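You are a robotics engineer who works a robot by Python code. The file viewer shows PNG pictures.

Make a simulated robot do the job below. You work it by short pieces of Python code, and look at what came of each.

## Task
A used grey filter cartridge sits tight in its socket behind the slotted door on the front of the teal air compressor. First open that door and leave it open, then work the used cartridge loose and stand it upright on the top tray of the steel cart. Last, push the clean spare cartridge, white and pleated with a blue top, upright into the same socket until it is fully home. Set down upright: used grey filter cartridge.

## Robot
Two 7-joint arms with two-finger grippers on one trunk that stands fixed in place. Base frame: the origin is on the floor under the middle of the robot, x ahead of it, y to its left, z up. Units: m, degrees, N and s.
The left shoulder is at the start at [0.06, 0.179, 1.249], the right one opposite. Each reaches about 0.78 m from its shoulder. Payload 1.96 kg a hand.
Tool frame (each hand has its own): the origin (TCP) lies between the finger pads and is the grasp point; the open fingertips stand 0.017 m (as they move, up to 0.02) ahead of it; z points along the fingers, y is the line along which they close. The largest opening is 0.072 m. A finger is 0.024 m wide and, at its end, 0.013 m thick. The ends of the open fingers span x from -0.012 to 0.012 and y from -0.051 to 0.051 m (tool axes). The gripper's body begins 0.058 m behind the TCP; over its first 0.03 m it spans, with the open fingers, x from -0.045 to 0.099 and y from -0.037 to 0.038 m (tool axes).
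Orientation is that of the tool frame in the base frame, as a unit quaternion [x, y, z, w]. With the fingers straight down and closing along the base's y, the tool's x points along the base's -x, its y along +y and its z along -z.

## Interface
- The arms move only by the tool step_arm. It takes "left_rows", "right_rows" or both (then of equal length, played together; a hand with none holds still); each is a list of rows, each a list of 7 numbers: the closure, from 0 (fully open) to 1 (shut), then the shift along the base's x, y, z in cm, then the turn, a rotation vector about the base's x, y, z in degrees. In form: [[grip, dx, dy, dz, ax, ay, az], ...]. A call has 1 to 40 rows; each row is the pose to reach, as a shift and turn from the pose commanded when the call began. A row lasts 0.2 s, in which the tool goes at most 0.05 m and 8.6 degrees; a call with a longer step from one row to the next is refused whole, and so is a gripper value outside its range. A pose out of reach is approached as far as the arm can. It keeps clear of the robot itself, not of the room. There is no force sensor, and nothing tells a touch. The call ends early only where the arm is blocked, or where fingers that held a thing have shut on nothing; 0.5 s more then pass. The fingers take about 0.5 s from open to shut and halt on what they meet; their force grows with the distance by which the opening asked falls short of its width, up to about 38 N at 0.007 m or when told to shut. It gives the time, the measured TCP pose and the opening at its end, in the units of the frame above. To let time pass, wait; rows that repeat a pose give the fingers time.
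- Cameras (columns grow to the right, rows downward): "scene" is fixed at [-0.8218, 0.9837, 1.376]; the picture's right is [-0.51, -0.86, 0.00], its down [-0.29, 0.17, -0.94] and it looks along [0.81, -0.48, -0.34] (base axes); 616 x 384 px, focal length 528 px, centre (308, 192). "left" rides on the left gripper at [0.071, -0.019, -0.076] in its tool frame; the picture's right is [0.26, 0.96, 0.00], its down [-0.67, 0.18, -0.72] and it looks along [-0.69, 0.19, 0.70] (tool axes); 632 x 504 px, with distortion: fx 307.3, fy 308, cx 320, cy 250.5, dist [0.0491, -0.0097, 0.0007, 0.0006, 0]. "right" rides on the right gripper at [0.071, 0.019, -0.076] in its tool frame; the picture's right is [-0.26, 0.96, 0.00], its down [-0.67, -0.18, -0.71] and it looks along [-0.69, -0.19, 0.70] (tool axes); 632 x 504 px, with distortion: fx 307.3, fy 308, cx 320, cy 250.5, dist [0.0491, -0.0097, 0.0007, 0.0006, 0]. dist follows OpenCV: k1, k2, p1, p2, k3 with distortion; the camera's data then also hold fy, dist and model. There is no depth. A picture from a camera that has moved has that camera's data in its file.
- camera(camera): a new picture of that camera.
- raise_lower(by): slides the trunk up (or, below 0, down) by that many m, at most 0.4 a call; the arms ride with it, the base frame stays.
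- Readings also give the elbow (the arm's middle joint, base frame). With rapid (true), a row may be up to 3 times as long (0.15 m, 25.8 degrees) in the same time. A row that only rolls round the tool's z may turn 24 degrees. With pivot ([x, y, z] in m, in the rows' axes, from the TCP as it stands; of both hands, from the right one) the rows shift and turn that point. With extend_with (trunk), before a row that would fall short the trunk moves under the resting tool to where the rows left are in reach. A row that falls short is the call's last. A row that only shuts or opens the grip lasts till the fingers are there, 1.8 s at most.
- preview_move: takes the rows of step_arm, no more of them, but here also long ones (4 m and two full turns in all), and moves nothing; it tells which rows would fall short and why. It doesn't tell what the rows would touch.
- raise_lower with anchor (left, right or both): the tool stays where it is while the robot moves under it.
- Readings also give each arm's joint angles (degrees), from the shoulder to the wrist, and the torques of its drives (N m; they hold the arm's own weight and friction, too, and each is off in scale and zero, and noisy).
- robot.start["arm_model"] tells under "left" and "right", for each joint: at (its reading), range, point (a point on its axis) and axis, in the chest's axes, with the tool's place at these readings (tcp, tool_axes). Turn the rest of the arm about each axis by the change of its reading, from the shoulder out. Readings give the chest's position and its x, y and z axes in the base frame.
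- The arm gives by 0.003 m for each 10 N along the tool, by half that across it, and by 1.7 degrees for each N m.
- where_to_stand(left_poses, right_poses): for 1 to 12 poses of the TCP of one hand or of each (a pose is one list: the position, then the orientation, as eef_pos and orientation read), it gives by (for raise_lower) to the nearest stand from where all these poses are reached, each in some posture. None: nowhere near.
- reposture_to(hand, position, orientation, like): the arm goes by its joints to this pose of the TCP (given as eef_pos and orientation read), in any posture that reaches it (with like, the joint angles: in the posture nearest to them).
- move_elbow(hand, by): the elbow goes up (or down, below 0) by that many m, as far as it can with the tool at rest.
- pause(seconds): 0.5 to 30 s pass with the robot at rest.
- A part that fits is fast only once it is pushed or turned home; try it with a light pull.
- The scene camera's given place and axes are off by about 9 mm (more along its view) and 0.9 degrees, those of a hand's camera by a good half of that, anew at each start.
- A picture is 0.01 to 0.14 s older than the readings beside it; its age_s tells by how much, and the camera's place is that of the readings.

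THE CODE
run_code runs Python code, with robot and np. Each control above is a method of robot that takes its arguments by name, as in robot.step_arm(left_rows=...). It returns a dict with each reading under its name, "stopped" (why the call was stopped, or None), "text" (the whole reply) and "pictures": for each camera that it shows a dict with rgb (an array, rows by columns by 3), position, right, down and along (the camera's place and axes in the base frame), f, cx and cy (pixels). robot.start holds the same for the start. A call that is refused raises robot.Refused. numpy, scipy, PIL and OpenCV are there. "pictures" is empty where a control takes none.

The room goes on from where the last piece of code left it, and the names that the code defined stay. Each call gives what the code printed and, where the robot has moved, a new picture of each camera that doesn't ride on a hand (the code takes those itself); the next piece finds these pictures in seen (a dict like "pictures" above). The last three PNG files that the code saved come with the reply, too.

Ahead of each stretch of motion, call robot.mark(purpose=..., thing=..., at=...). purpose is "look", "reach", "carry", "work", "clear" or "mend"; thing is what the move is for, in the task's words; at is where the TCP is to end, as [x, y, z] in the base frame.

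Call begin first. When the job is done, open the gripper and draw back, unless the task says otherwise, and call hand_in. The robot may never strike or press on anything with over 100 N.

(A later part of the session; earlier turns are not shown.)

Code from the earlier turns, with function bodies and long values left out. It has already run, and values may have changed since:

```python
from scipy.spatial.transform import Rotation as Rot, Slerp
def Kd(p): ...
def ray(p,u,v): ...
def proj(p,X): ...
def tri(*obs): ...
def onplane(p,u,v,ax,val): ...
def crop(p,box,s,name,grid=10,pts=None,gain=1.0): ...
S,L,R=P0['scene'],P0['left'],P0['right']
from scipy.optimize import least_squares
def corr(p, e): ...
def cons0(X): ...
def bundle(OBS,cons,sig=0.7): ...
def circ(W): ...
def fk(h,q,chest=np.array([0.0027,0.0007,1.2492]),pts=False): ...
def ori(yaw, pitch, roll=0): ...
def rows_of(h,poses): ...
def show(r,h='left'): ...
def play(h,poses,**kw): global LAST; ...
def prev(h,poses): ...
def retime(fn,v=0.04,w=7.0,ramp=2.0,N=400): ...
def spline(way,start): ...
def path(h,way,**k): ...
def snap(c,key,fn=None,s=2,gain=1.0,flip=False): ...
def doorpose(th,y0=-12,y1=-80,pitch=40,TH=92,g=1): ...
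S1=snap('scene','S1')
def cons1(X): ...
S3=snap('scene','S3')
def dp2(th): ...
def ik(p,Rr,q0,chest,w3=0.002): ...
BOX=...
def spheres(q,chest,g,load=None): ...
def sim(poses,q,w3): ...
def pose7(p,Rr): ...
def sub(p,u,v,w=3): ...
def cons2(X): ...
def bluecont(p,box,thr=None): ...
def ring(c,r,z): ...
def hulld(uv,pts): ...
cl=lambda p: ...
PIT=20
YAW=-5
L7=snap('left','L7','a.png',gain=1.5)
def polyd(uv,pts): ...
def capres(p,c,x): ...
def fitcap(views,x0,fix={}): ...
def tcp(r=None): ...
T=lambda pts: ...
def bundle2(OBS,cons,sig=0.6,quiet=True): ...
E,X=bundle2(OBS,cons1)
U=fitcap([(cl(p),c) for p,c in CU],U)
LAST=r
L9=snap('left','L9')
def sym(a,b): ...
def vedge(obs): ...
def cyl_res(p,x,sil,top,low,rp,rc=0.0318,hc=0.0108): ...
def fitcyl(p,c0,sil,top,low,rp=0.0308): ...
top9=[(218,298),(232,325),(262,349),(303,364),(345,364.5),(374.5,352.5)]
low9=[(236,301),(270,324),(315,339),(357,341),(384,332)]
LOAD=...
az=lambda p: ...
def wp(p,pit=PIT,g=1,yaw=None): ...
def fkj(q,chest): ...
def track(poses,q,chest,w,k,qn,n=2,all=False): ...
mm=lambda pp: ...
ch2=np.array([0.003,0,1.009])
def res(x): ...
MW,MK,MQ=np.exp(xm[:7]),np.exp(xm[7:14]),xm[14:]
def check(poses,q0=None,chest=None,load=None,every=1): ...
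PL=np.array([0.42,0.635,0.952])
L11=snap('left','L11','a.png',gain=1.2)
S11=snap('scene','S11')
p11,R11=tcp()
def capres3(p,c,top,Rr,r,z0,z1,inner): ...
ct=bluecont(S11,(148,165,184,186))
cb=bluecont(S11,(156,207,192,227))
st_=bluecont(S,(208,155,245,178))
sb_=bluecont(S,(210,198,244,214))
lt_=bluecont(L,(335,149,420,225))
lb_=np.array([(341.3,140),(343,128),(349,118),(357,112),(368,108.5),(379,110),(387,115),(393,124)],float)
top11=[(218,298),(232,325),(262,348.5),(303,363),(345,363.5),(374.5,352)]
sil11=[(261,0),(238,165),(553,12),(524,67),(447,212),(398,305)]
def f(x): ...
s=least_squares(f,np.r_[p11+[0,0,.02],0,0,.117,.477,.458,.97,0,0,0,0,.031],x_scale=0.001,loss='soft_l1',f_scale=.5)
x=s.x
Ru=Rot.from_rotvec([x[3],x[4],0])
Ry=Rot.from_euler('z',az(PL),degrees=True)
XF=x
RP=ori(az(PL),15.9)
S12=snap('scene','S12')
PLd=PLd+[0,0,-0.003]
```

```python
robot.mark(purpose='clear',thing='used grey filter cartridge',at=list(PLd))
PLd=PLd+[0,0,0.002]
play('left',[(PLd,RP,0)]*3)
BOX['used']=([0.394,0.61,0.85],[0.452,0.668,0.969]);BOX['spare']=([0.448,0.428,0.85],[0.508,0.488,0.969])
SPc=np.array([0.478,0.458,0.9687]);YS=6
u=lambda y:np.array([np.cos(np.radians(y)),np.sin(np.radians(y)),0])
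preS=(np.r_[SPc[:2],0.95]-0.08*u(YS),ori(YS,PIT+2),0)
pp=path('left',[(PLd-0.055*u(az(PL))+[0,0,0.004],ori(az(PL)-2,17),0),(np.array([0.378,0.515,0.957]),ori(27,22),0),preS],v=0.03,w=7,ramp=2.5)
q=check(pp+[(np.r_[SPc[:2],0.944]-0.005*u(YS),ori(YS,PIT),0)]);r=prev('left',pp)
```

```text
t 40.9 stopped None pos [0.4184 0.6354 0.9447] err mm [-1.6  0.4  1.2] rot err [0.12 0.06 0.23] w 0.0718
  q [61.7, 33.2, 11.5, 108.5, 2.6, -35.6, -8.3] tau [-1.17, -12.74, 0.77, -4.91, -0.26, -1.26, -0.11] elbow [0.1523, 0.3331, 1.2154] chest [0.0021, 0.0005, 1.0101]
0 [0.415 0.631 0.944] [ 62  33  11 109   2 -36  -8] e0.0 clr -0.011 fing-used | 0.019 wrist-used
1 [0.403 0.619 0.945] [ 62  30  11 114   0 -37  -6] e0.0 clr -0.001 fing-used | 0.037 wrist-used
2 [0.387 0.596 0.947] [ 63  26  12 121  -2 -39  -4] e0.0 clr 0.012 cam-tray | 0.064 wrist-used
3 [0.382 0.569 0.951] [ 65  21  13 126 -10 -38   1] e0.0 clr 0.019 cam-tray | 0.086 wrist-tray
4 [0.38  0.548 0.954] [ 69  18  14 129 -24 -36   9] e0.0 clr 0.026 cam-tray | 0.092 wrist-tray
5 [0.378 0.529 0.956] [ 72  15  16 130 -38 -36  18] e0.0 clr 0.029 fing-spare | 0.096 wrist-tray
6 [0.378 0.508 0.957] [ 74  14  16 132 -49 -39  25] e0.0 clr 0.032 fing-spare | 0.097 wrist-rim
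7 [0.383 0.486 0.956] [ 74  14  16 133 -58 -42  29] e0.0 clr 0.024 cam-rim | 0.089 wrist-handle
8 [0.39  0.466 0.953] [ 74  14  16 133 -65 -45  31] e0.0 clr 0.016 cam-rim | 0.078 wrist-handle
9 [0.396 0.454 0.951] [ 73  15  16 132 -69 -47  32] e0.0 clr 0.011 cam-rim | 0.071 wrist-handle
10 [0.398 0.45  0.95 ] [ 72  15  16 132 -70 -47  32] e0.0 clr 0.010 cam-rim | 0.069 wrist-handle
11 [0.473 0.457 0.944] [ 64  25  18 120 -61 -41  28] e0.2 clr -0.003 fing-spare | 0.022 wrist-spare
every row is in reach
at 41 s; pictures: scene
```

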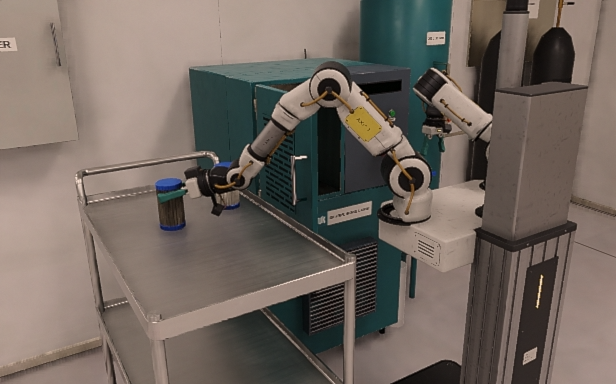

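```python
preS=(np.r_[SPc[:2],0.953]-0.07*u(YS),ori(YS,PIT+5),0)
pp=path('left',[(PLd-0.025*u(az(PL))+[0,0,0.001],RP,0),(PLd-0.055*u(az(PL))+[0,0,0.005],ori(az(PL)-2,18),0),(np.array([0.379,0.515,0.959]),ori(27,24),0),preS],v=0.03,w=7,ramp=2.5)
q=check(pp,every=2)
robot.mark(purpose='reach',thing='clean spare cartridge',at=[0.473,0.457,0.944])
play('left',pp)
L13=snap('left','L13','a.png',gain=1.3)
S13=snap('scene','S13');crop(S13,(130,120,330,250),6,'b.png',gain=1.3)
```

```text
0 [0.416 0.63  0.944] [ 61  33  11 109   2 -36  -8] e0.0 clr -0.010 fing-used | 0.020 wrist-used
2 [0.387 0.596 0.948] [ 63  25  11 120  -2 -37  -4] e0.0 clr 0.015 cam-tray | 0.064 wrist-used
4 [0.38  0.548 0.956] [ 69  17  15 128 -25 -33  11] e0.0 clr 0.029 fing-used | 0.096 wrist-spare
6 [0.379 0.508 0.959] [ 75  13  18 131 -52 -35  28] e0.0 clr 0.031 fing-spare | 0.098 wrist-handle
8 [0.397 0.467 0.956] [ 74  13  18 131 -68 -40  35] e0.0 clr 0.022 fing-spare | 0.077 wrist-handle
10 [0.408 0.451 0.953] [ 72  15  18 130 -72 -43  36] e0.0 clr 0.017 cam-rim | 0.068 wrist-handle
t 44.2 stopped None pos [0.4064 0.4507 0.9529] err mm [-2.   0.  -0.1] rot err [-0.03  0.04  0.24] w 0.0718
  q [77.1, 14.1, 22.9, 130.6, -73.1, -41.8, 36.4] tau [-0.67, -8.09, 0.41, -4.07, 0.38, -0.9, -0.02] elbow [0.0936, 0.2701, 1.2648] chest [0.002, -0.0005, 1.0085]
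at 44 s; pictures: scene, a.png, b.png
```

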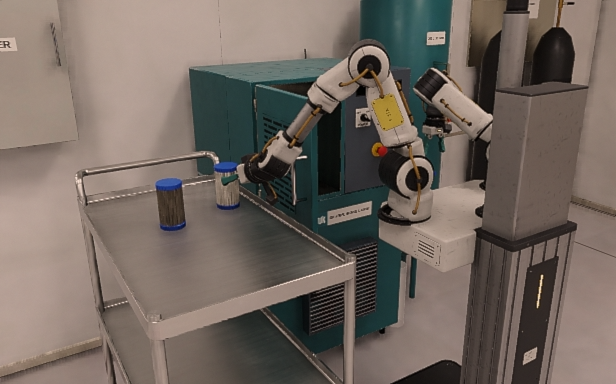

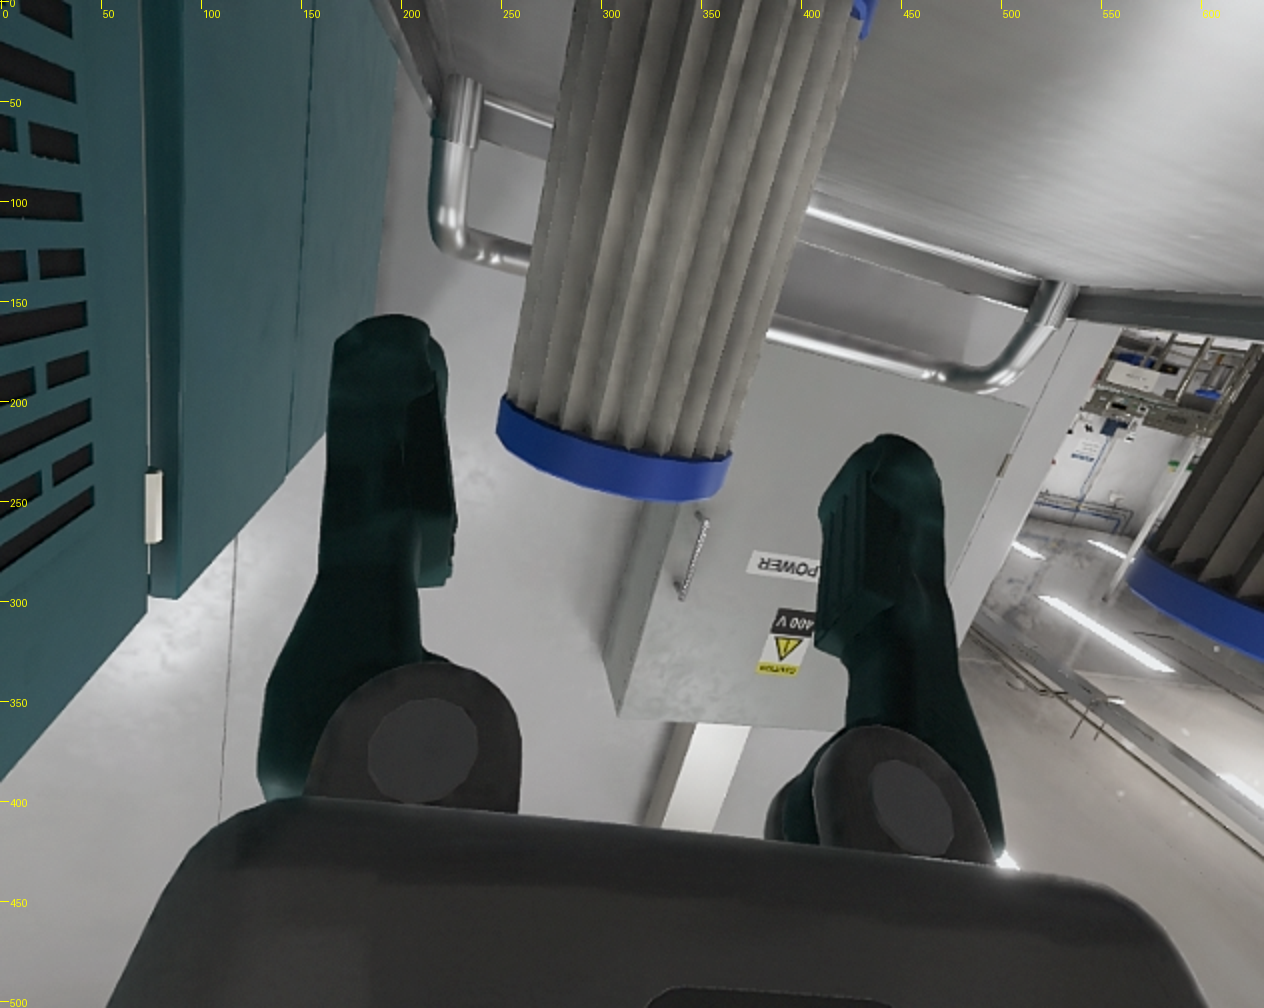

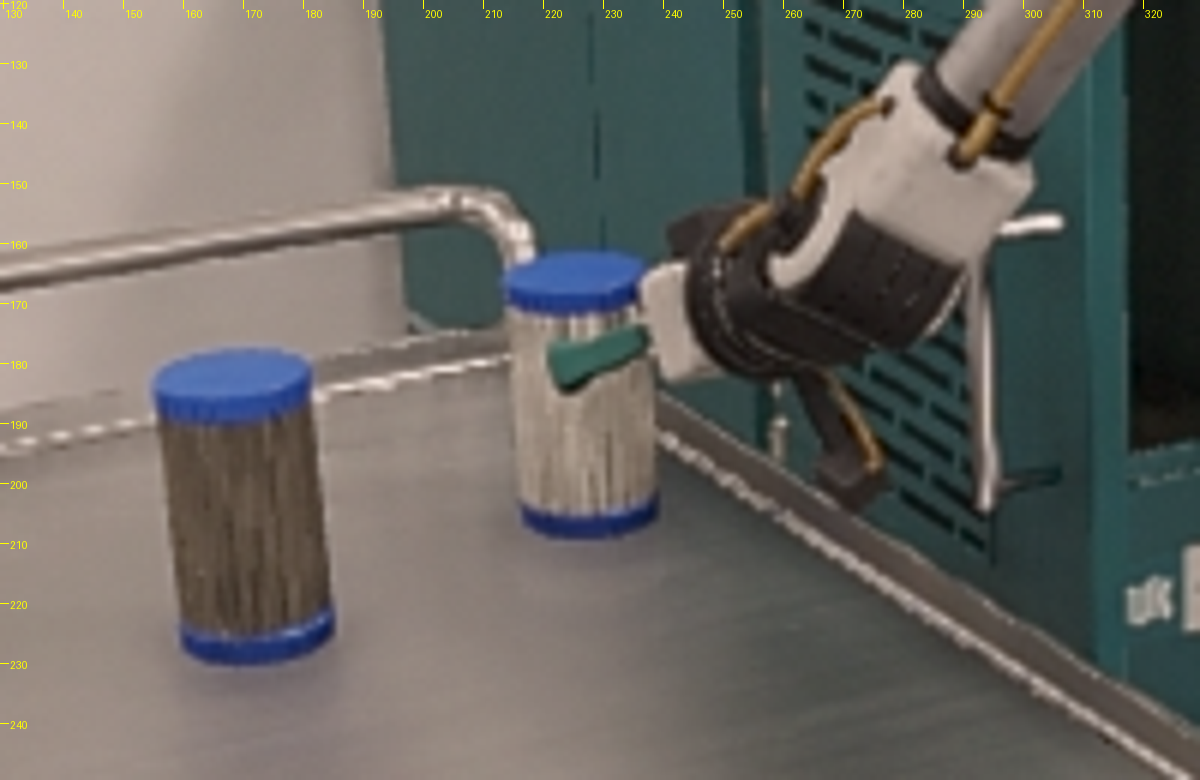

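```python
c13=bluecont(L13,(238,185,380,260))
SP1=fitcap([(cl(L13),c13)],[.478,.458,.969,.032,.011],{3:0.032})
SP2=fitcap([(cl(L13),c13),(cl(L),lt_)],[.478,.458,.969,.032,.011])
p13,R13=tcp()
print(Rot.from_euler('z',-YS,degrees=True).apply(SP1[:3]-p13))
# where the used one sat in the hand, by the same method and radius
for rc in [0.032,0.0324]:
  for rp in [0.031,0.0315,0.032]:
    s=least_squares(lambda x:np.r_[cyl_res(cl(L11),x,sil11,top11,low9,rp,rc=rc),(x[3:]-XF[3:5])/0.003],XF[:5],x_scale=.001)
    print(rc,rp,Ry.inv().apply(s.x[:3]-p11),np.degrees(Ry.inv().apply([s.x[3],s.x[4],0])),np.sqrt(np.mean(s.fun**2)))
```

```text
fit [0.4783 0.4575 0.9663 0.032  0.0109] rms 0.4027157923087356 med 0.23358169292123043
fit [0.4799 0.4583 0.9669 0.0321 0.011 ] rms 0.61581429579471 med 0.29375215154337825
[ 0.0722 -0.0008  0.0134]
0.032 0.031 [ 0.0047 -0.001   0.022 ] [0.4155 4.495  0.    ] 1.1135439327925087
0.032 0.0315 [ 0.0059 -0.0008  0.0232] [0.4405 4.4052 0.    ] 1.0711995155365361
0.032 0.032 [ 0.007  -0.0006  0.0243] [0.4465 4.3114 0.    ] 1.193274787727008
0.0324 0.031 [ 0.005  -0.0009  0.0218] [0.4106 4.5496 0.    ] 1.1486267223409206
0.0324 0.0315 [ 0.0061 -0.0007  0.023 ] [0.4239 4.4604 0.    ] 0.9997765017192143
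0.0324 0.032 [ 0.0073 -0.0005  0.0241] [0.4488 4.3734 0.    ] 1.0092700713081557
at 44 s; pictures: none, as the robot has not moved
```

```python
GS=np.array([0.4787,0.4576,0.9415])-0.0045*u(YS)+[0.0015,0,0];RS=ori(YS,PIT)
robot.mark(purpose='reach',thing='clean spare cartridge',at=list(GS))
play('left',path('left',[(GS-0.02*u(YS)+[0,0,0.001],ori(YS,PIT+0.5),0),(GS,RS,0)],v=0.018,ramp=2))
L14=snap('left','L14','a.png',gain=1.5)
play('left',[(GS,RS,1)])
L15=snap('left','L15','b.png',gain=1.5)
S15=snap('scene','S15');crop(S15,(190,130,310,230),9,'c.png',gain=1.3)
```

```text
t 45.7 stopped None pos [0.4743 0.4582 0.9429] err mm [-1.4  1.1  1.4] rot err [-0.14  0.07 -0.21] w 0.0718
  q [72.9, 26.7, 27.8, 120.3, -61.2, -38.0, 25.2] tau [-1.37, -10.04, 2.29, -4.35, 0.15, -0.98, -0.02] elbow [0.12, 0.316, 1.2371] chest [0.0022, -0.0002, 1.0083]
t 46.9 stopped None pos [0.4746 0.458  0.943 ] err mm [-1.1  0.9  1.5] rot err [ 0.21  0.08 -0.11] w 0.0682
  q [72.8, 26.7, 27.8, 120.4, -60.8, -38.2, 24.6] tau [-1.05, -9.85, 1.98, -3.68, 0.14, -0.96, -0.06] elbow [0.12, 0.316, 1.2371] chest [0.0022, -0.0003, 1.0083]
at 47 s; pictures: scene, a.png, b.png, c.png
```

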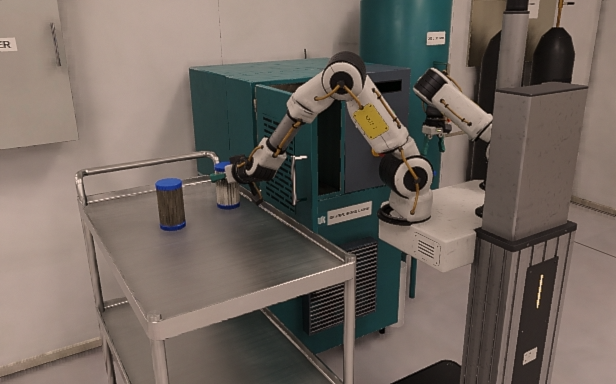

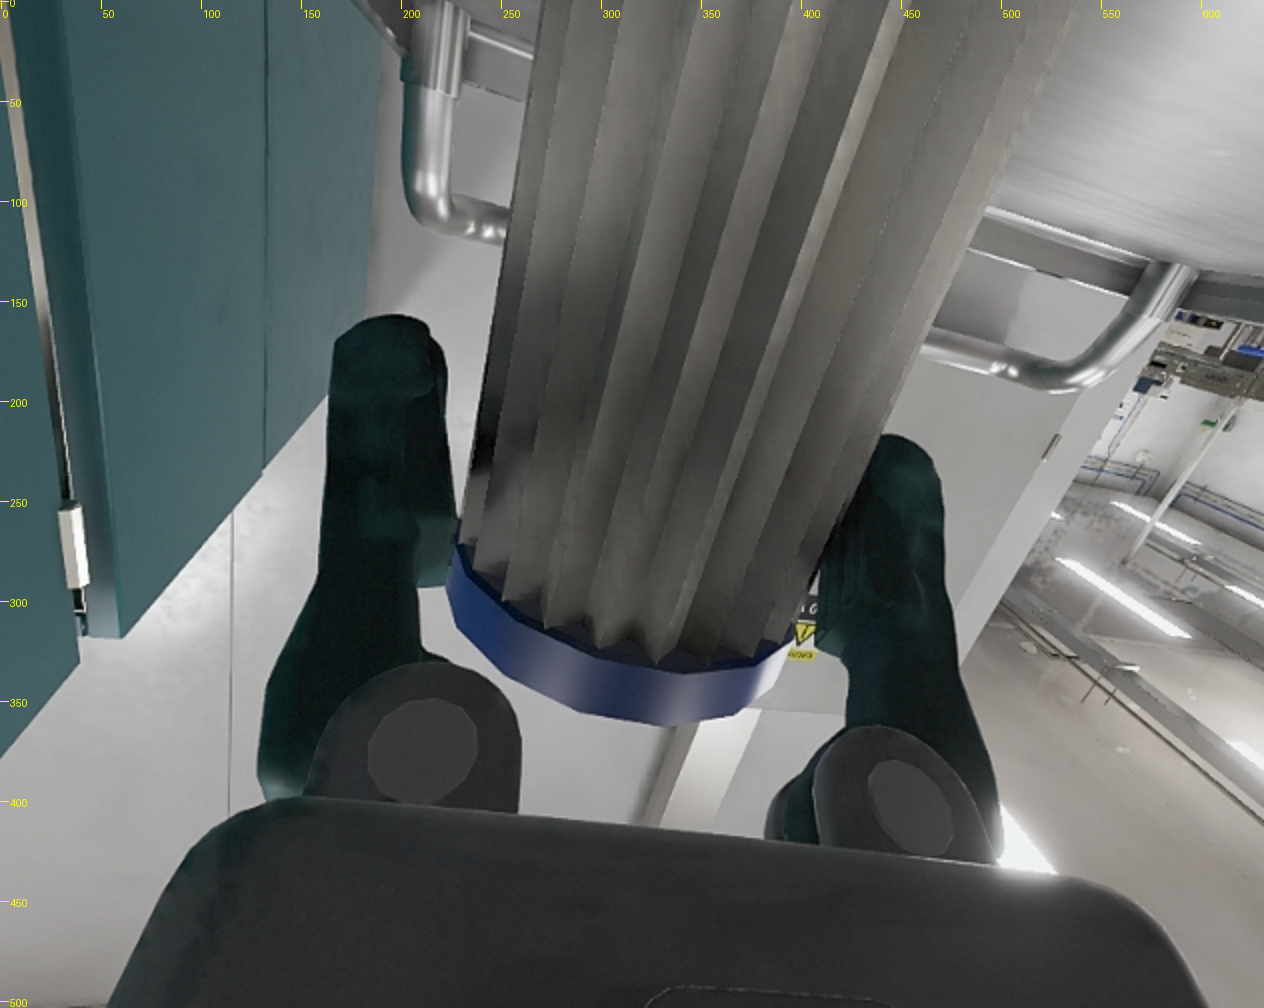

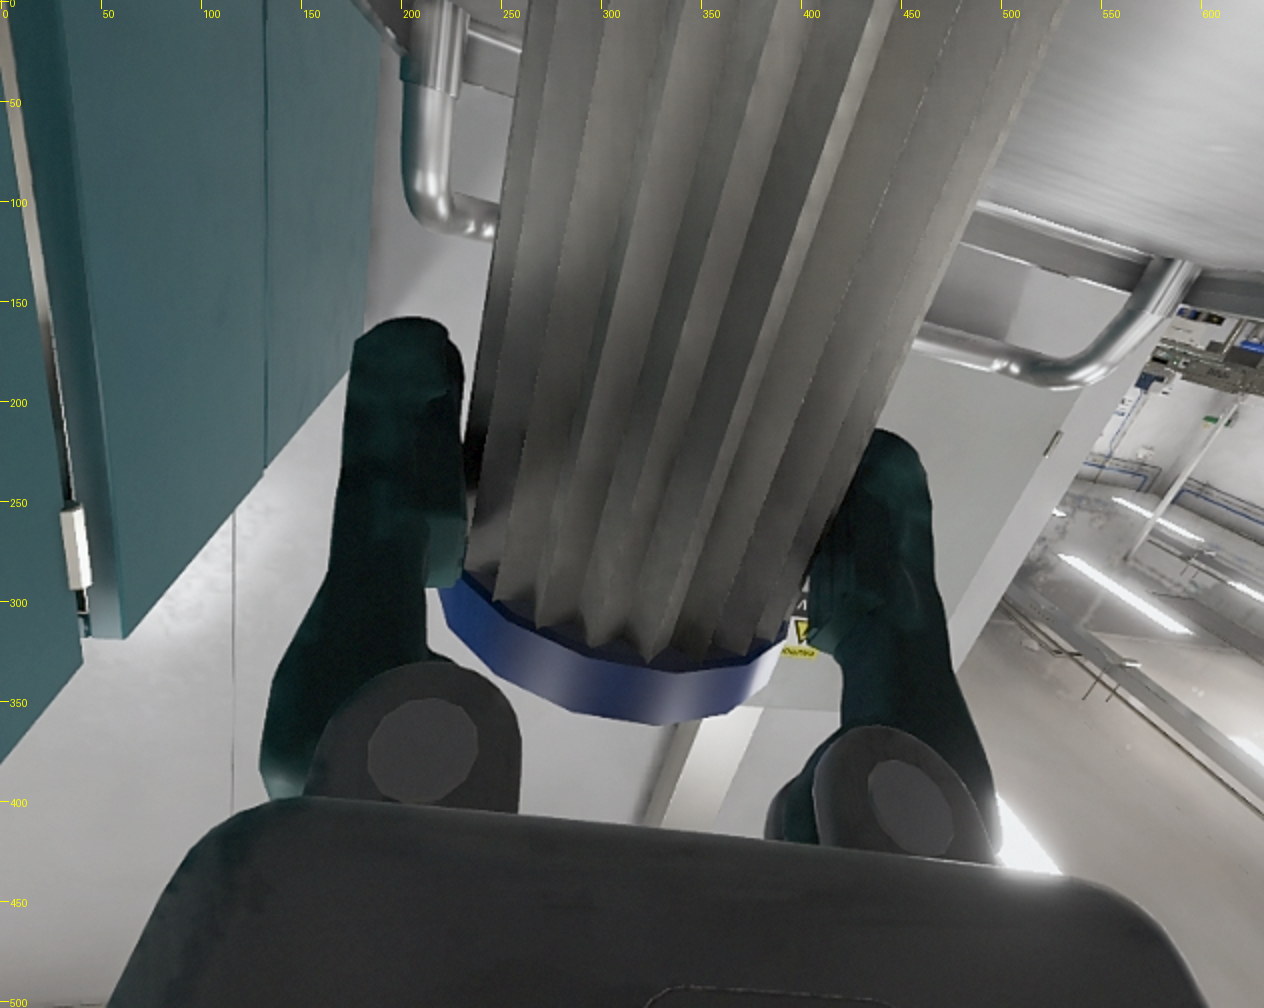

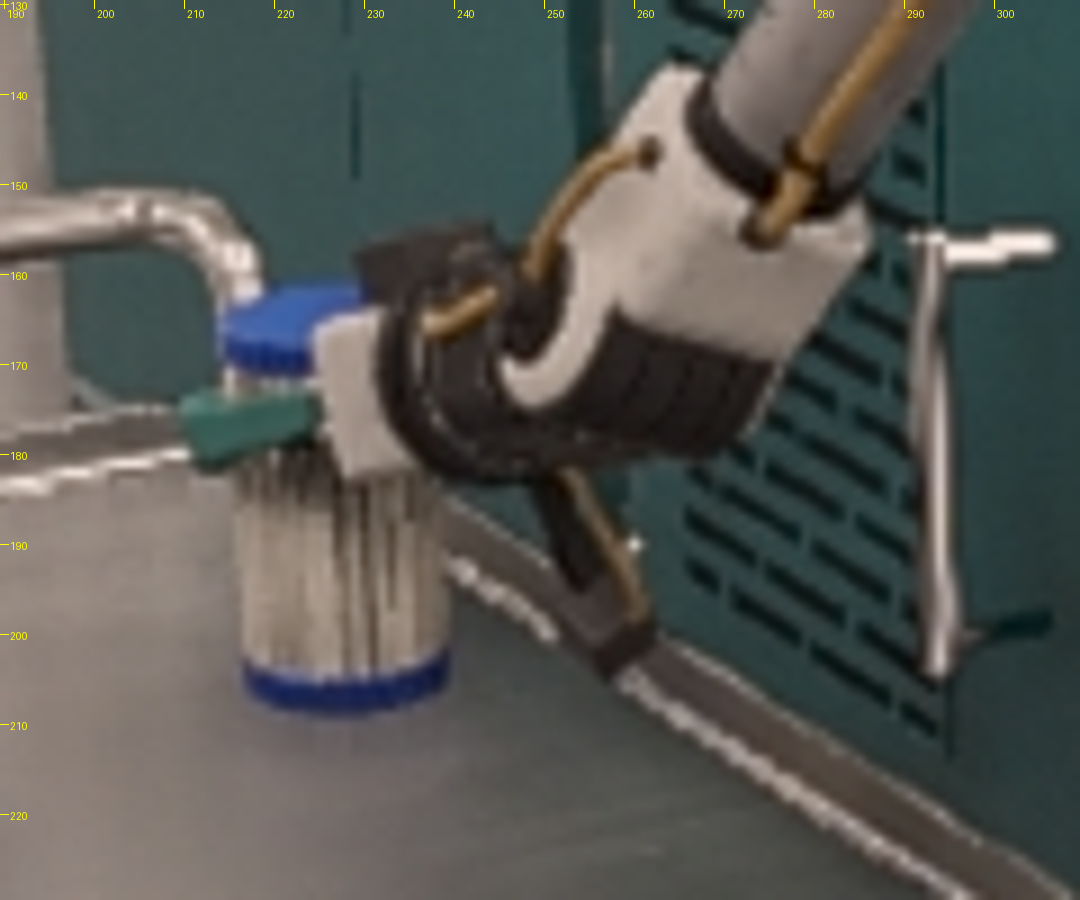

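```python
p15,R15=tcp()
top15=[(219,293),(223.5,310),(248.5,337.5),(286,355.5),(327.5,362),(363,356.5),(383.5,340)]
low15=[(252,311),(287,329),(338,336),(377,332),(393,318)]
sil15=[(263,0),(249,110),(236,205),(531,0),(490,98),(457,168),(436,213),(398,300)]
for rp in [0.0305,0.031,0.0315]:
    s=least_squares(lambda x:np.r_[cyl_res(cl(L15),x,sil15,top15,low15,rp,rc=0.0324),x[3:]/0.003],np.r_[SP1[:3],0,0],x_scale=.001)
    print(rp,s.x[:3],Rot.from_euler('z',-YS,degrees=True).apply(s.x[:3]-p15),np.degrees(s.x[3:]),np.sqrt(np.mean(s.fun**2)))
    if rp==0.031: TOP_T=R15.inv().apply(s.x[:3]-p15)
AX_T=R15.inv().apply([0,0,1])
RI=Rot.from_euler('z',YAW-YS,degrees=True)*R15
HOME=U[:3]-RI.apply(TOP_T);print('HOME',HOME,(RI*ori(YAW,PIT).inv()).as_rotvec(degrees=True))
BOX.pop('spare',None)
HOV=HOME+[0.0013,0,0.036]
way=[wp(GS+[0,0,0.05],yaw=YS),wp([0.485,0.47,1.10],yaw=26),wp([0.50,0.455,1.22],yaw=31),wp([0.525,0.37,1.298]),wp([0.548,0.225,1.298]),wp([0.565,0.14,1.22]),wp([0.60,0.10,1.05]),wp([0.70,0.092,0.925]),wp(HOV+[-0.018,0,0.01]),(HOV,RI,1)]
pp=path('left',way,v=0.042,w=7,ramp=3)
q=check(pp,load=LOAD);r=prev('left',pp+[(HOME+[0,0,-0.03],RI,1)])
```

```text
0.0305 [0.4816 0.4556 0.965 ] [ 0.0067 -0.0031  0.022 ] [-0.0947  0.364 ] 1.6850712546380433
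0.031 [0.4826 0.4559 0.9661] [ 0.0077 -0.0029  0.0231] [-0.0744  0.2433] 1.3611046193338148
0.0315 [0.4835 0.4563 0.9671] [ 0.0087 -0.0027  0.0241] [-0.0658  0.1267] 1.1699181878695242
HOME [0.7738 0.1024 0.8339] [ 0.2232  0.0416 -0.1082]
0 [0.476 0.457 0.949] [ 72  26  28 120 -62 -37  27] e0.0 clr -0.000 cart-tray | 0.068 wrist-handle
1 [0.476 0.457 0.97 ] [ 73  23  28 119 -65 -37  32] e0.0 clr 0.021 cart-tray | 0.069 wrist-handle
2 [0.476 0.458 1.005] [ 73  17  28 119 -70 -35  42] e0.0 clr 0.051 cartb-rim | 0.076 wrist-handle
3 [0.478 0.462 1.04 ] [ 71  11  28 118 -65 -28  46] e0.0 clr 0.059 cam-handle | 0.064 fore-door
4 [0.481 0.467 1.067] [ 69   7  28 117 -59 -21  47] e0.0 clr 0.049 fore-door | 0.049 fore-door
5 [0.485 0.47  1.105] [ 67   3  29 114 -61 -12  55] e0.1 clr 0.042 fore-door | 0.042 fore-door
6 [0.49  0.468 1.146] [  67    0   30  109 -103   -7  101] e2.1 clr 0.054 fore-door | 0.054 fore-door
7 [0.495 0.462 1.188] [  63   -1   28  102 -151  -10  150] e1.6 clr 0.067 cam-door | 0.075 fore-door
8 [0.502 0.452 1.228] [  65   -1   32   95 -164  -16  172] e7.2 clr 0.050 cam-door | 0.101 fore-door
9 [0.51  0.43  1.262] [  64   -2   34   89 -164  -22  172] e14.1 clr 0.051 cam-door | 0.121 wrist-door
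10 [0.518 0.399 1.289] [  64   -2   36   85 -164  -27  172] e17.0 clr 0.062 cam-door | 0.133 wrist-door
11 [0.527 0.359 1.298] [  63   -4   39   84 -164  -29  172] e14.5 clr 0.055 cartb-door | 0.132 wrist-door
12 [0.534 0.318 1.298] [  62   -6   41   86 -164  -29  172] e7.5 clr 0.045 cartb-door | 0.128 wrist-door
13 [0.54  0.276 1.298] [  60   -7   43   87 -164  -29  170] e1.8 clr 0.041 cart-door | 0.127 wrist-door
14 [0.546 0.235 1.298] [  57   -8   44   87 -164  -29  169] e0.0 clr 0.042 cartb-door | 0.130 wrist-door
15 [0.553 0.196 1.287] [  54   -8   46   88 -163  -28  168] e0.0 clr 0.045 cartb-door | 0.129 wrist-door
16 [0.558 0.165 1.259] [  51   -8   47   94 -160  -23  165] e0.1 clr 0.060 cartb-door | 0.116 wrist-door
17 [0.564 0.142 1.225] [  49   -7   49   99 -158  -16  162] e0.1 clr 0.078 cart-top | 0.101 wrist-door
18 [0.571 0.127 1.186] [  48   -4   52  104 -159   -9  161] e0.1 clr 0.071 cart-top | 0.090 wrist-door
19 [0.578 0.116 1.146] [  46    1   53  108 -164   -1  172] e1.0 clr 0.065 cart-top | 0.083 wrist-door
20 [0.585 0.108 1.106] [  19    5   27  111 -164    6  162] e0.2 clr 0.062 cart-top | 0.078 fore-door
21 [0.595 0.102 1.065] [  19   12   30  112 -164   13  160] e0.3 clr 0.068 fore-door | 0.068 fore-door
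22 [0.611 0.098 1.027] [  19   20   30  111 -164   19  156] e0.1 clr 0.055 elbow-door | 0.055 elbow-door
23 [0.635 0.095 0.992] [  18   29   31  106 -164   23  152] e0.1 clr 0.029 elbow-door | 0.029 elbow-door
24 [0.663 0.093 0.961] [  16   38   30   99 -164   25  148] e0.1 clr 0.011 elbow-door | 0.011 elbow-door
25 [0.693 0.092 0.932] [  15   47   30   90 -164   25  145] e0.1 clr -0.004 elbow-door | -0.004 elbow-door
26 [0.724 0.096 0.904] [  13   57   30   79 -164   23  141] e0.6 clr -0.016 upper-door | -0.016 upper-door
27 [0.751 0.102 0.884] [  11   64   30   68 -163   20  138] e0.0 clr -0.013 upper-door | -0.013 upper-door
28 [0.769 0.102 0.873] [   9   69   29   59 -159   18  134] e0.0 clr -0.003 upper-door | -0.003 upper-door
29 [0.775 0.102 0.87 ] [   8   71   29   56 -156   17  131] e0.0 clr 0.001 upper-door | 0.001 upper-door
left hand would fall short: row 25 (row 25: the arm would meet the other arm; short by 0.016 m and 0.0 degrees; another posture of the arm reaches the last pose; with extend_with the robot looks for a place from which the rows are in reach)
at 47 s; pictures: scene
```

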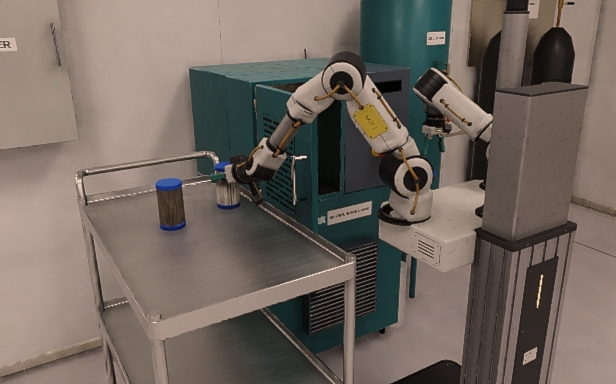

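```python
def cen(p,box):
    x0,y0,x1,y1=box;a=p['rgb'][y0:y1,x0:x1].astype(float);m=np.clip(a[...,2]-a[...,0]+5,0,None)
    yy,xx=np.mgrid[y0:y1,x0:x1];return (m*xx).sum()/m.sum(),(m*yy).sum()/m.sum()
for k,p in [('S',S),('S1',S1),('S3',S3),('S13',S13),('S15',S15),('S15b',snap('scene','S15b'))]: print(k,cen(p,(212,198,244,213)))
b=np.array([.478,.458,.853]);print(proj(cl(S),[b+[.004,0,0],b+[0,-.0015,0]])-proj(cl(S),b))
crop(L13,(240,170,380,260),8,'a.png',gain=1.8)
crop(L14,(210,250,410,375),6,'b.png',gain=1.8)
crop(L7,(240,160,380,250),8,'c.png',gain=1.3)
```

```text
S (np.float64(228.33434366985313), np.float64(206.62718582420143))
S1 (np.float64(228.4605049803104), np.float64(206.5788742182071))
S3 (np.float64(228.40344747262986), np.float64(206.62077801071513))
S13 (np.float64(228.7069588793493), np.float64(206.52733845458653))
S15 (np.float64(228.35484650713076), np.float64(206.2296350012086))
S15b (np.float64(228.44303797468353), np.float64(206.1796035347504))
[[-0.5665 -0.4233]
 [ 0.4952 -0.1049]]
at 47 s; pictures: a.png, b.png, c.png
```

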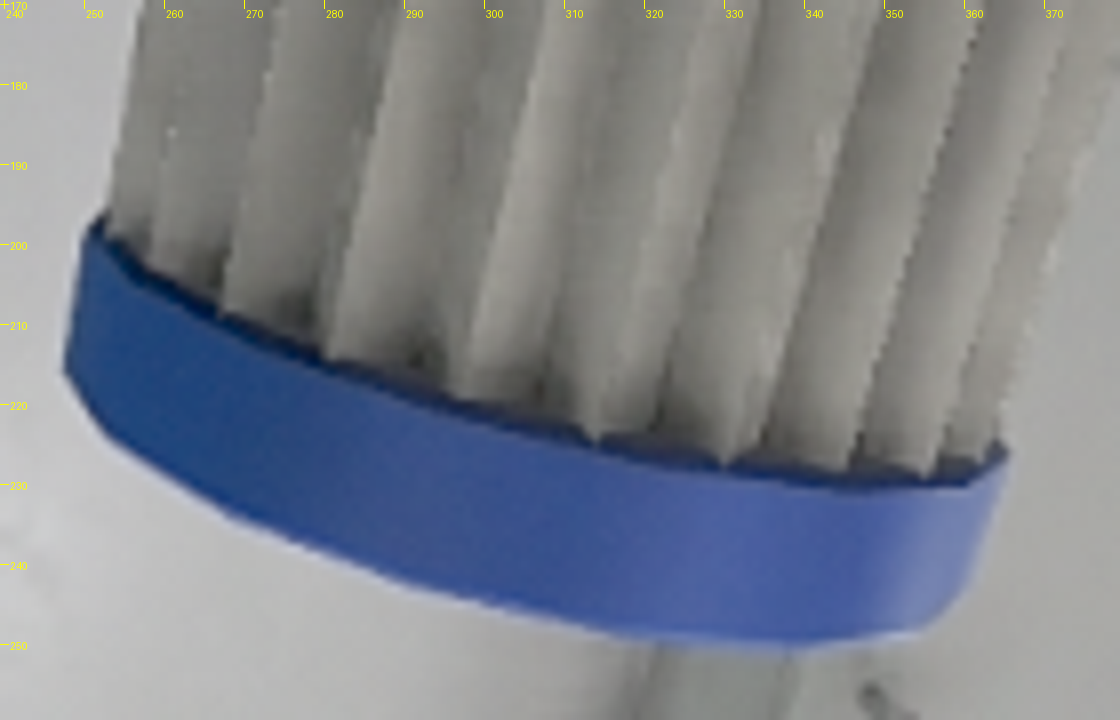

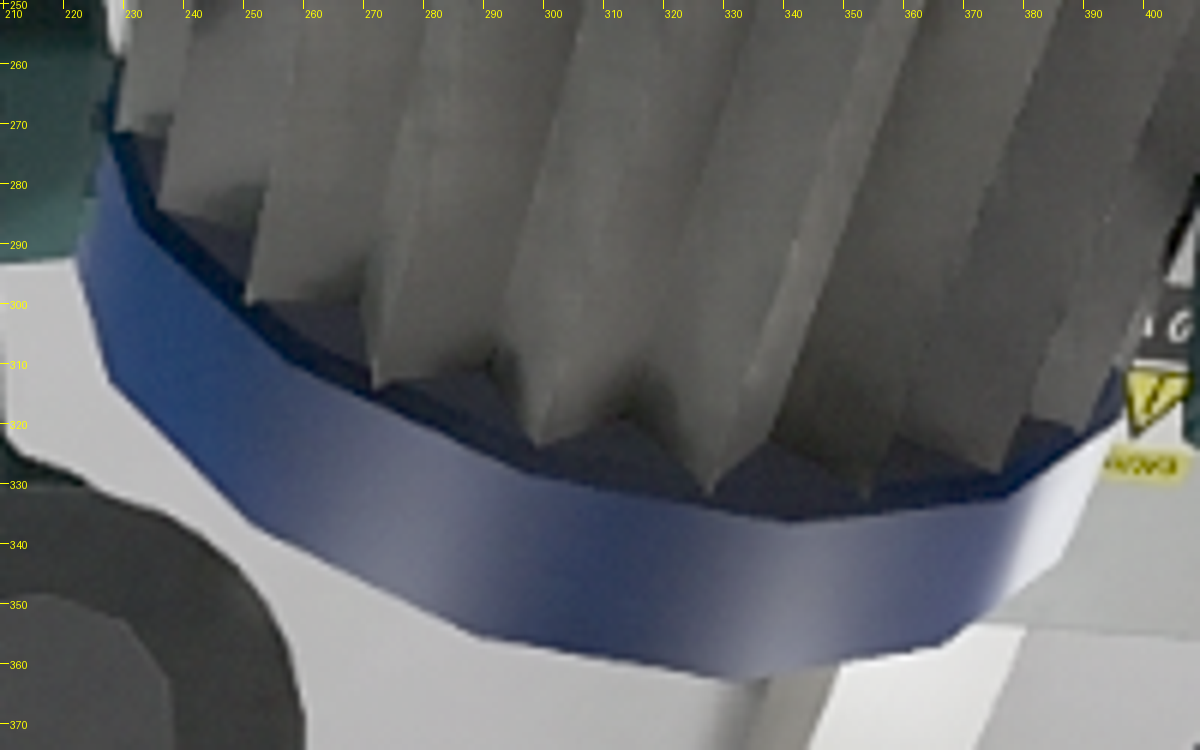

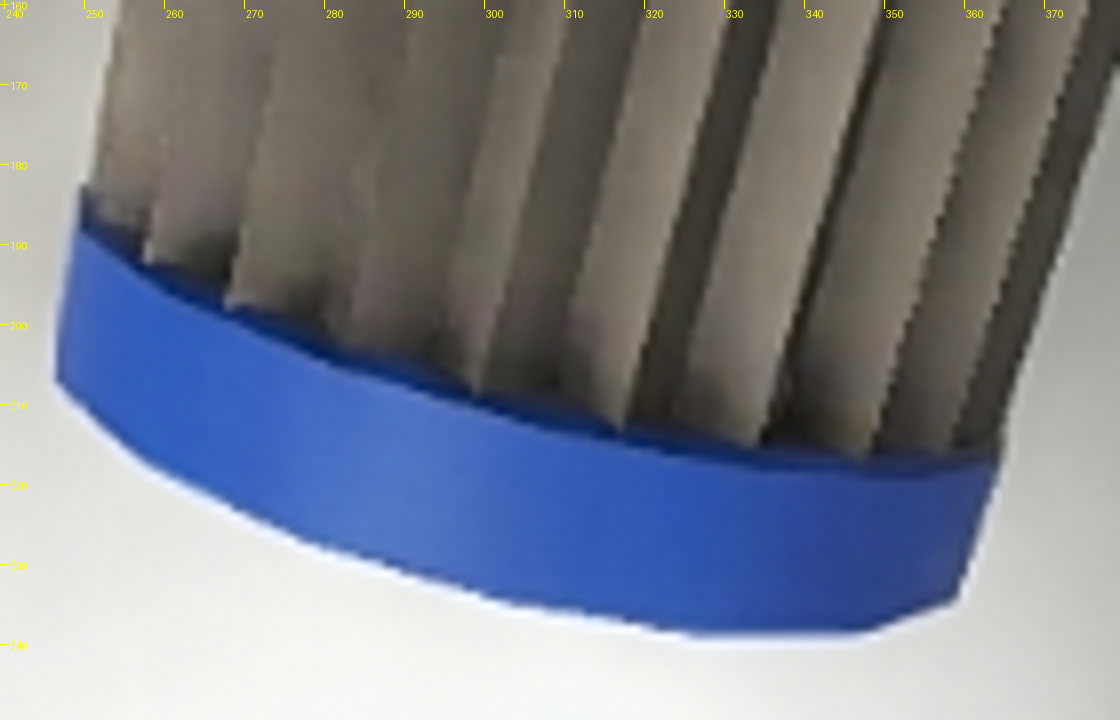

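```python
FE={
'L13':(L13,[(252.6,199.3),(258,203.5),(267,209.1),(280.4,214.5),(296.6,219.5),(313.8,224.9),(330,227.4),(345.3,228.3),(355.5,228.8),(361.8,227.6)],
   [(247.6,215.9),(252.5,223.8),(267.6,233.6),(291,242.9),(317.6,249.3),(340.5,250.5),(355.5,248.4),(360.4,243.3)]),
'L14':(L14,[(229,271.3),(235.8,284.2),(250.7,299.8),(272,314.2),(299.2,324),(327.5,331.8),(353.8,332.5),(375.8,328.2),(389.7,321.7)],
   [(222.2,292.3),(227.8,313),(251.8,337),(289.2,355.3),(331.7,362.8),(366.8,357),(386.3,342.8)]),
'L7':(L7,[(257.5,192.4),(267.8,197.6),(282,202.6),(299,208.6),(317,213.3),(333.9,215.5),(347.9,216.8),(357.9,216.4)],
   [(246.5,207),(257.5,217.4),(277.6,227.4),(302.9,235),(327.6,238.9),(348,238.5),(359.3,234.3)]),
'L9':(L9,[(233.2,288.2),(249.2,304.8),(272.8,318.8),(300.2,330.8),(328.2,335.5),(355.2,335.2),(374.8,331.5),(388.2,321.5)],top9)}
def featres(p,tips,vs,x,rp,hc,N,rc=0.0324):
    Rr=Rot.from_rotvec([x[3],x[4],0])
    a=x[5]-2*np.pi/N*(np.arange(len(tips))-(len(tips)-1)/2);b=x[6]-2*np.pi/16*(np.arange(len(vs))-(len(vs)-1)/2)
    W=np.r_[np.c_[rp*np.cos(a),rp*np.sin(a),-hc+0*a],np.c_[rc*np.cos(b),rc*np.sin(b),0*b]]
    return (proj(p,x[:3]+Rr.apply(W))-np.r_[np.array(tips),np.array(vs)]).ravel()
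ks=list(FE)
for upright in [0,1]:
    def f(x):
        r=[featres(cl(FE[k][0]),FE[k][1],FE[k][2],x[3+7*i:10+7*i],*x[:3]) for i,k in enumerate(ks)]
        r+=[upright*x[6+7*i:8+7*i]/0.001 for i in range(3)]
        return np.concatenate(r)
    x0=np.r_[.031,.01,24,np.concatenate([np.r_[(SP1 if i<2 else U)[:3],0,0,np.pi,np.pi] for i in range(4)])]
    s=least_squares(f,x0,x_scale='jac');x=s.x
    print(x[:3],np.sqrt(np.mean(s.fun**2)))
    for i,k in enumerate(ks): print(k,x[3+7*i:6+7*i],np.degrees(x[6+7*i:10+7*i]))
```

```text
[ 0.0316  0.011  24.3263] 0.45643024343515676
L13 [0.479  0.4576 0.9659] [  0.0209   0.5296 195.0471 190.926 ]
L14 [0.4823 0.4573 0.9663] [ -0.2002  -0.1751 200.0509 200.1997]
L7 [0.7789 0.0992 0.8553] [ -0.1623   1.1064 180.2954 179.8931]
L9 [0.788  0.0951 0.8583] [  1.0373   3.6674 178.2192 189.5937]
[ 0.0316  0.0109 24.2485] 0.4729682661519103
L13 [0.4789 0.4576 0.966 ] [  0.003    0.003  195.1142 191.0492]
L14 [0.4823 0.4572 0.9662] [ -0.0048  -0.0031 199.9096 199.9666]
L7 [0.7788 0.0991 0.8558] [ -0.0024   0.0028 180.1907 179.7263]
L9 [0.788  0.0951 0.8583] [  1.0426   3.6023 178.2031 189.6096]
at 47 s; pictures: none, as the robot has not moved
```

```python
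U2=np.array([0.7795,0.099,0.8558])
HOME=U2-RI.apply(TOP_T);print('HOME',HOME)
HOV=HOME+[0.0013,0,0.036]
def mk(d1,d2,d3):
    a=[0.478,0.495,1.06];b=[0.487,0.495,1.17];c=[0.58,0.115,1.14];e=[0.61,0.098,1.03]
    return path('left',[wp(GS+[0,0.001,0.035],yaw=YS+2),wp(a,yaw=az(a)+d1),wp(b,yaw=az(b)+d2),wp([0.505,0.44,1.27]),wp([0.527,0.35,1.298]),wp([0.548,0.225,1.298]),wp([0.562,0.15,1.245]),wp(c,yaw=az(c)+d3),wp(e,yaw=az(e)+d3),wp([0.70,0.092,0.925]),wp(HOV+[-0.018,0,0.01]),(HOV,RI,1)],v=0.042,w=7,ramp=3)
for d1,d2 in [(-4,-2),(-4,0),(-2,-2),(-2,0),(0,0),(0,-3),(2,2)]:
  for d3 in [0]:
    pp=mk(d1,d2,d3);qs=track(mm(pp),LAST['left_joint angles'],ch2,MW,MK,MQ,n=3,all=True)
    print(d1,d2,d3,'max j5 step',np.round(abs(np.diff(qs[:,4])).max()),np.round(qs[14]),np.round(qs[-4]),end=' ');prev('left',pp)
```

```text
HOME [0.7721 0.1026 0.8327]
-4 -2 0 max j5 step 34.0 [114.  17. 116.  87. -40.  34.  26.] [129. -18. 129. 104. -27. -46.  61.] left hand would fall short: row 27 (row 27: the arm would meet the other arm; short by 0.018 m and 0.0 degrees; another posture of the arm reaches the last pose; with extend_with the robot looks for a place from which the rows are in reach)
-4 0 0 max j5 step 17.0 [51. -6. 32. 87. 10. 29. -7.] [ -1.  52.   9.  80.   4. -22. -11.] left hand would fall short: row 22 (row 22: the arm can't take that pose from this posture; short by 0.007 m and 0.0 degrees; another posture of the arm reaches the last pose; with extend_with the robot looks for a place from which the rows are in reach)
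-2 -2 0 max j5 step 20.0 [118.  15. 116.  86. -35.  32.  23.] [129. -18. 129. 103. -27. -45.  60.] left hand would fall short: row 27 (row 27: the arm would meet the other arm; short by 0.01 m and 0.0 degrees; another posture of the arm reaches the last pose; with extend_with the robot looks for a place from which the rows are in reach)
-2 0 0 max j5 step 20.0 [38. -5. 20. 86.  6. 29. -4.] [ -1.  52.   9.  80.   4. -22. -11.] every row is in reach
0 0 0 max j5 step 19.0 [19. -4.  0. 86.  0. 29. -0.] [ -2.  52.   7.  79.   3. -22.  -9.] every row is in reach
0 -3 0 max j5 step 31.0 [120.  14. 114.  86. -34.  32.  22.] [129. -18. 130. 103. -27. -45.  60.] left hand would fall short: row 28 (row 28: the arm would meet the other arm; short by 0.008 m and 0.0 degrees; another posture of the arm reaches the last pose; with extend_with the robot looks for a place from which the rows are in reach)
2 2 0 max j5 step 86.0 [  28.   -4.    8.   85.  164.  -29. -172.] [ -25.   56.  -27.   80.  164.   24. -144.] every row is in reach
at 47 s; pictures: scene
```

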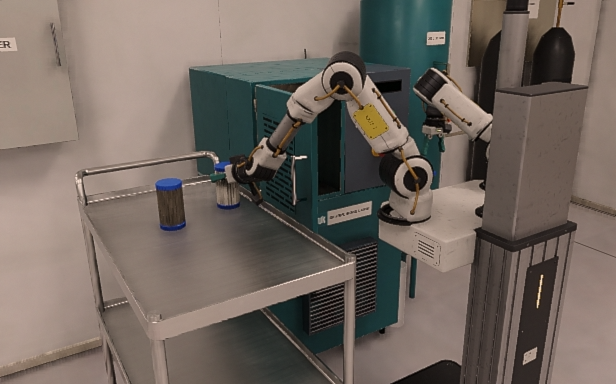

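```python
def mk(d1,d2,d3):
    a=[0.505,0.495,1.05];b=[0.54,0.505,1.16];c=[0.592,0.112,1.14];e=[0.615,0.097,1.03]
    return path('left',[wp(GS+[0.001,0.001,0.03],yaw=YS+2),wp(a,yaw=az(a)+d1),wp(b,yaw=az(b)+d2),wp([0.565,0.45,1.265]),wp([0.587,0.35,1.298]),wp([0.595,0.225,1.298]),wp([0.593,0.15,1.25]),wp(c,yaw=az(c)+d3),wp(e,yaw=az(e)+d3),wp([0.70,0.092,0.925]),wp(HOV+[-0.018,0,0.01]),(HOV,RI,1)],v=0.042,w=7,ramp=3)
for d1,d2,d3 in [(-5,-3,-2),(-4,-2,-1.5),(-3,-1,-1),(-2,0,0),(-1,1,1),(0,2,1.5),(1,3,2),(-2,-2,0),(-1,-1,0),(0,0,0),(1,1,0),(2,2,0)]:
    pp=mk(d1,d2,d3);qs=track(mm(pp),LAST['left_joint angles'],ch2,MW,MK,MQ,n=3,all=True)
    print(d1,d2,d3,'max j5 step',np.round(abs(np.diff(qs[:,4])).max()),np.round(qs[14]),np.round(qs[-4]),robot.preview_move(left_rows=rows_of('left',pp))['text'][:90])
pp=mk(-1,0,0);q=check(pp,load=LOAD)
```

```text
-5 -3 -2 max j5 step 16.0 [ 46.   9.  37.  73. -12.  31.   7.] [  8.  54.  22.  80.  11. -23. -28.] every row is in reach
-4 -2 -1.5 max j5 step 17.0 [37.  8. 26. 73. -8. 30.  5.] [  7.  54.  20.  80.  10. -22. -25.] every row is in reach
-3 -1 -1 max j5 step 17.0 [28.  8. 15. 72. -4. 30.  3.] [  4.  53.  16.  80.   8. -22. -20.] every row is in reach
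-2 0 0 max j5 step 20.0 [17.  8.  2. 72. -0. 30.  0.] [ -8.  52.  -1.  80.  -2. -22.   2.] every row is in reach
-1 1 1 max j5 step 22.0 [  8.   9. -11.  71.   4.  30.  -3.] [-20.  54. -20.  79. -12. -23.  27.] every row is in reach
0 2 1.5 max j5 step 22.0 [ -2.   9. -24.  71.   9.  31.  -6.] [-24.  55. -25.  80. -14. -23.  33.] every row is in reach
1 3 2 max j5 step 22.0 [-13.  11. -37.  71.  16.  31. -10.] [-25.  56. -27.  80. -15. -24.  36.] every row is in reach
-2 -2 0 max j5 step 19.0 [31.  8. 19. 72. -6. 30.  3.] [-13.  52.  -9.  80.  -6. -22.  12.] every row is in reach
-1 -1 0 max j5 step 22.0 [23.  9.  6. 71. -2. 30.  1.] [ -9.  52.  -3.  79.  -3. -22.   5.] every row is in reach
0 0 0 max j5 step 22.0 [12.  9. -7. 71.  3. 30. -2.] [ -5.  52.   3.  80.   1. -22.  -3.] every row is in reach
1 1 0 max j5 step 22.0 [  1.   9. -20.  71.   8.  31.  -5.] [ -1.  52.   9.  80.   4. -22. -11.] every row is in reach
2 2 0 max j5 step 23.0 [-10.  11. -34.  71.  14.  31.  -9.] [  4.  53.  16.  80.   8. -22. -19.] every row is in reach
0 [0.476 0.457 0.949] [ 72  26  28 120 -61 -37  26] e0.0 clr -0.000 cart-tray | 0.067 wrist-handle
1 [0.477 0.458 0.969] [ 72  22  28 120 -61 -36  30] e0.0 clr 0.020 cart-tray | 0.065 wrist-handle
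2 [0.48  0.464 0.991] [ 70  18  28 120 -54 -31  30] e0.0 clr 0.042 cam-rim | 0.061 wrist-handle
3 [0.486 0.472 1.006] [ 67  16  27 119 -41 -26  24] e0.0 clr 0.055 fore-door | 0.055 fore-door
4 [0.492 0.482 1.02 ] [ 61  14  24 118 -24 -21  13] e0.1 clr 0.040 fore-door | 0.040 fore-door
5 [0.502 0.493 1.041] [ 52  14  17 114  -1 -17  -3] e0.2 clr 0.025 fore-door | 0.025 fore-door
6 [0.515 0.499 1.079] [ 48  12  13 107   5  -9  -7] e0.0 clr 0.031 fore-door | 0.031 fore-door
7 [0.527 0.503 1.117] [ 41  12   7 100  10  -2 -11] e0.2 clr 0.045 fore-door | 0.045 fore-door
8 [0.539 0.505 1.156] [ 29  13  -6  92  13   6 -12] e0.0 clr 0.062 fore-door | 0.062 fore-door
9 [0.548 0.498 1.195] [ 23  13 -12  85  10  13  -8] e0.1 clr 0.082 fore-door | 0.082 fore-door
10 [0.555 0.48  1.231] [ 21  12 -12  79   8  19  -6] e0.0 clr 0.087 cam-door | 0.099 fore-door
11 [0.563 0.455 1.261] [ 19  12 -12  74   7  25  -4] e0.0 clr 0.078 cam-door | 0.114 fore-door
12 [0.574 0.421 1.281] [ 17  12 -11  71   6  28  -4] e0.0 clr 0.069 cam-door | 0.124 fore-door
13 [0.582 0.383 1.294] [ 14  11 -10  69   4  30  -3] e0.0 clr 0.064 cam-door | 0.130 elbow-door
14 [0.588 0.343 1.298] [11  9 -8 71  3 31 -2] e0.0 clr 0.052 cartb-door | 0.130 wrist-door
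15 [0.591 0.302 1.298] [ 8  7 -7 73  2 30 -2] e0.0 clr 0.042 cartb-door | 0.127 wrist-door
16 [0.594 0.262 1.298] [ 5  6 -5 74  2 30 -1] e0.0 clr 0.041 cart-door | 0.128 wrist-door
17 [0.595 0.221 1.298] [ 2  5 -3 75  1 30 -1] e0.0 clr 0.043 cartb-door | 0.133 wrist-door
18 [0.594 0.184 1.282] [-1  4 -2 80  1 27 -1] e0.0 clr 0.051 cartb-door | 0.128 wrist-door
19 [0.593 0.154 1.255] [-3  2  0 86  1 21 -1] e0.0 clr 0.050 cartb-top | 0.118 wrist-door
20 [0.593 0.134 1.22 ] [-4  2  1 93  1 15 -1] e0.0 clr 0.049 cart-top | 0.103 wrist-door
21 [0.592 0.121 1.181] [ -4   2   1 100   2   8  -2] e0.0 clr 0.050 cart-top | 0.092 wrist-door
22 [0.592 0.112 1.141] [ -4   4   3 105   3   1  -3] e0.0 clr 0.050 cart-top | 0.085 wrist-door
23 [0.596 0.105 1.101] [ -3   7   5 109   3  -6  -4] e0.0 clr 0.054 cart-top | 0.081 fore-door
24 [0.605 0.1   1.062] [ -3  12   6 110   3 -12  -4] e0.0 clr 0.070 cart-top | 0.076 fore-door
25 [0.617 0.097 1.024] [ -3  19   6 109   3 -18  -4] e0.0 clr 0.072 elbow-door | 0.072 elbow-door
26 [0.639 0.094 0.989] [ -3  27   6 105   3 -22  -5] e0.0 clr 0.060 elbow-door | 0.060 elbow-door
27 [0.666 0.093 0.959] [ -3  35   6  98   3 -23  -5] e0.0 clr 0.053 elbow-door | 0.053 elbow-door
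28 [0.695 0.092 0.93 ] [ -4  44   5  89   3 -23  -6] e0.0 clr 0.048 elbow-door | 0.048 elbow-door
29 [0.724 0.097 0.903] [ -3  52   5  79   2 -21  -6] e0.0 clr 0.038 upper-door | 0.038 upper-door
30 [0.75  0.102 0.882] [ -3  60   5  68   2 -18  -6] e0.0 clr 0.029 cart-socket | 0.037 upper-door
31 [0.768 0.103 0.872] [ -4  66   3  60   5 -16  -8] e0.0 clr 0.019 cart-socket | 0.043 upper-door
32 [0.773 0.103 0.869] [ -5  68   2  57   7 -14  -8] e0.0 clr 0.016 cart-socket | 0.045 upper-door
at 47 s; pictures: scene
```

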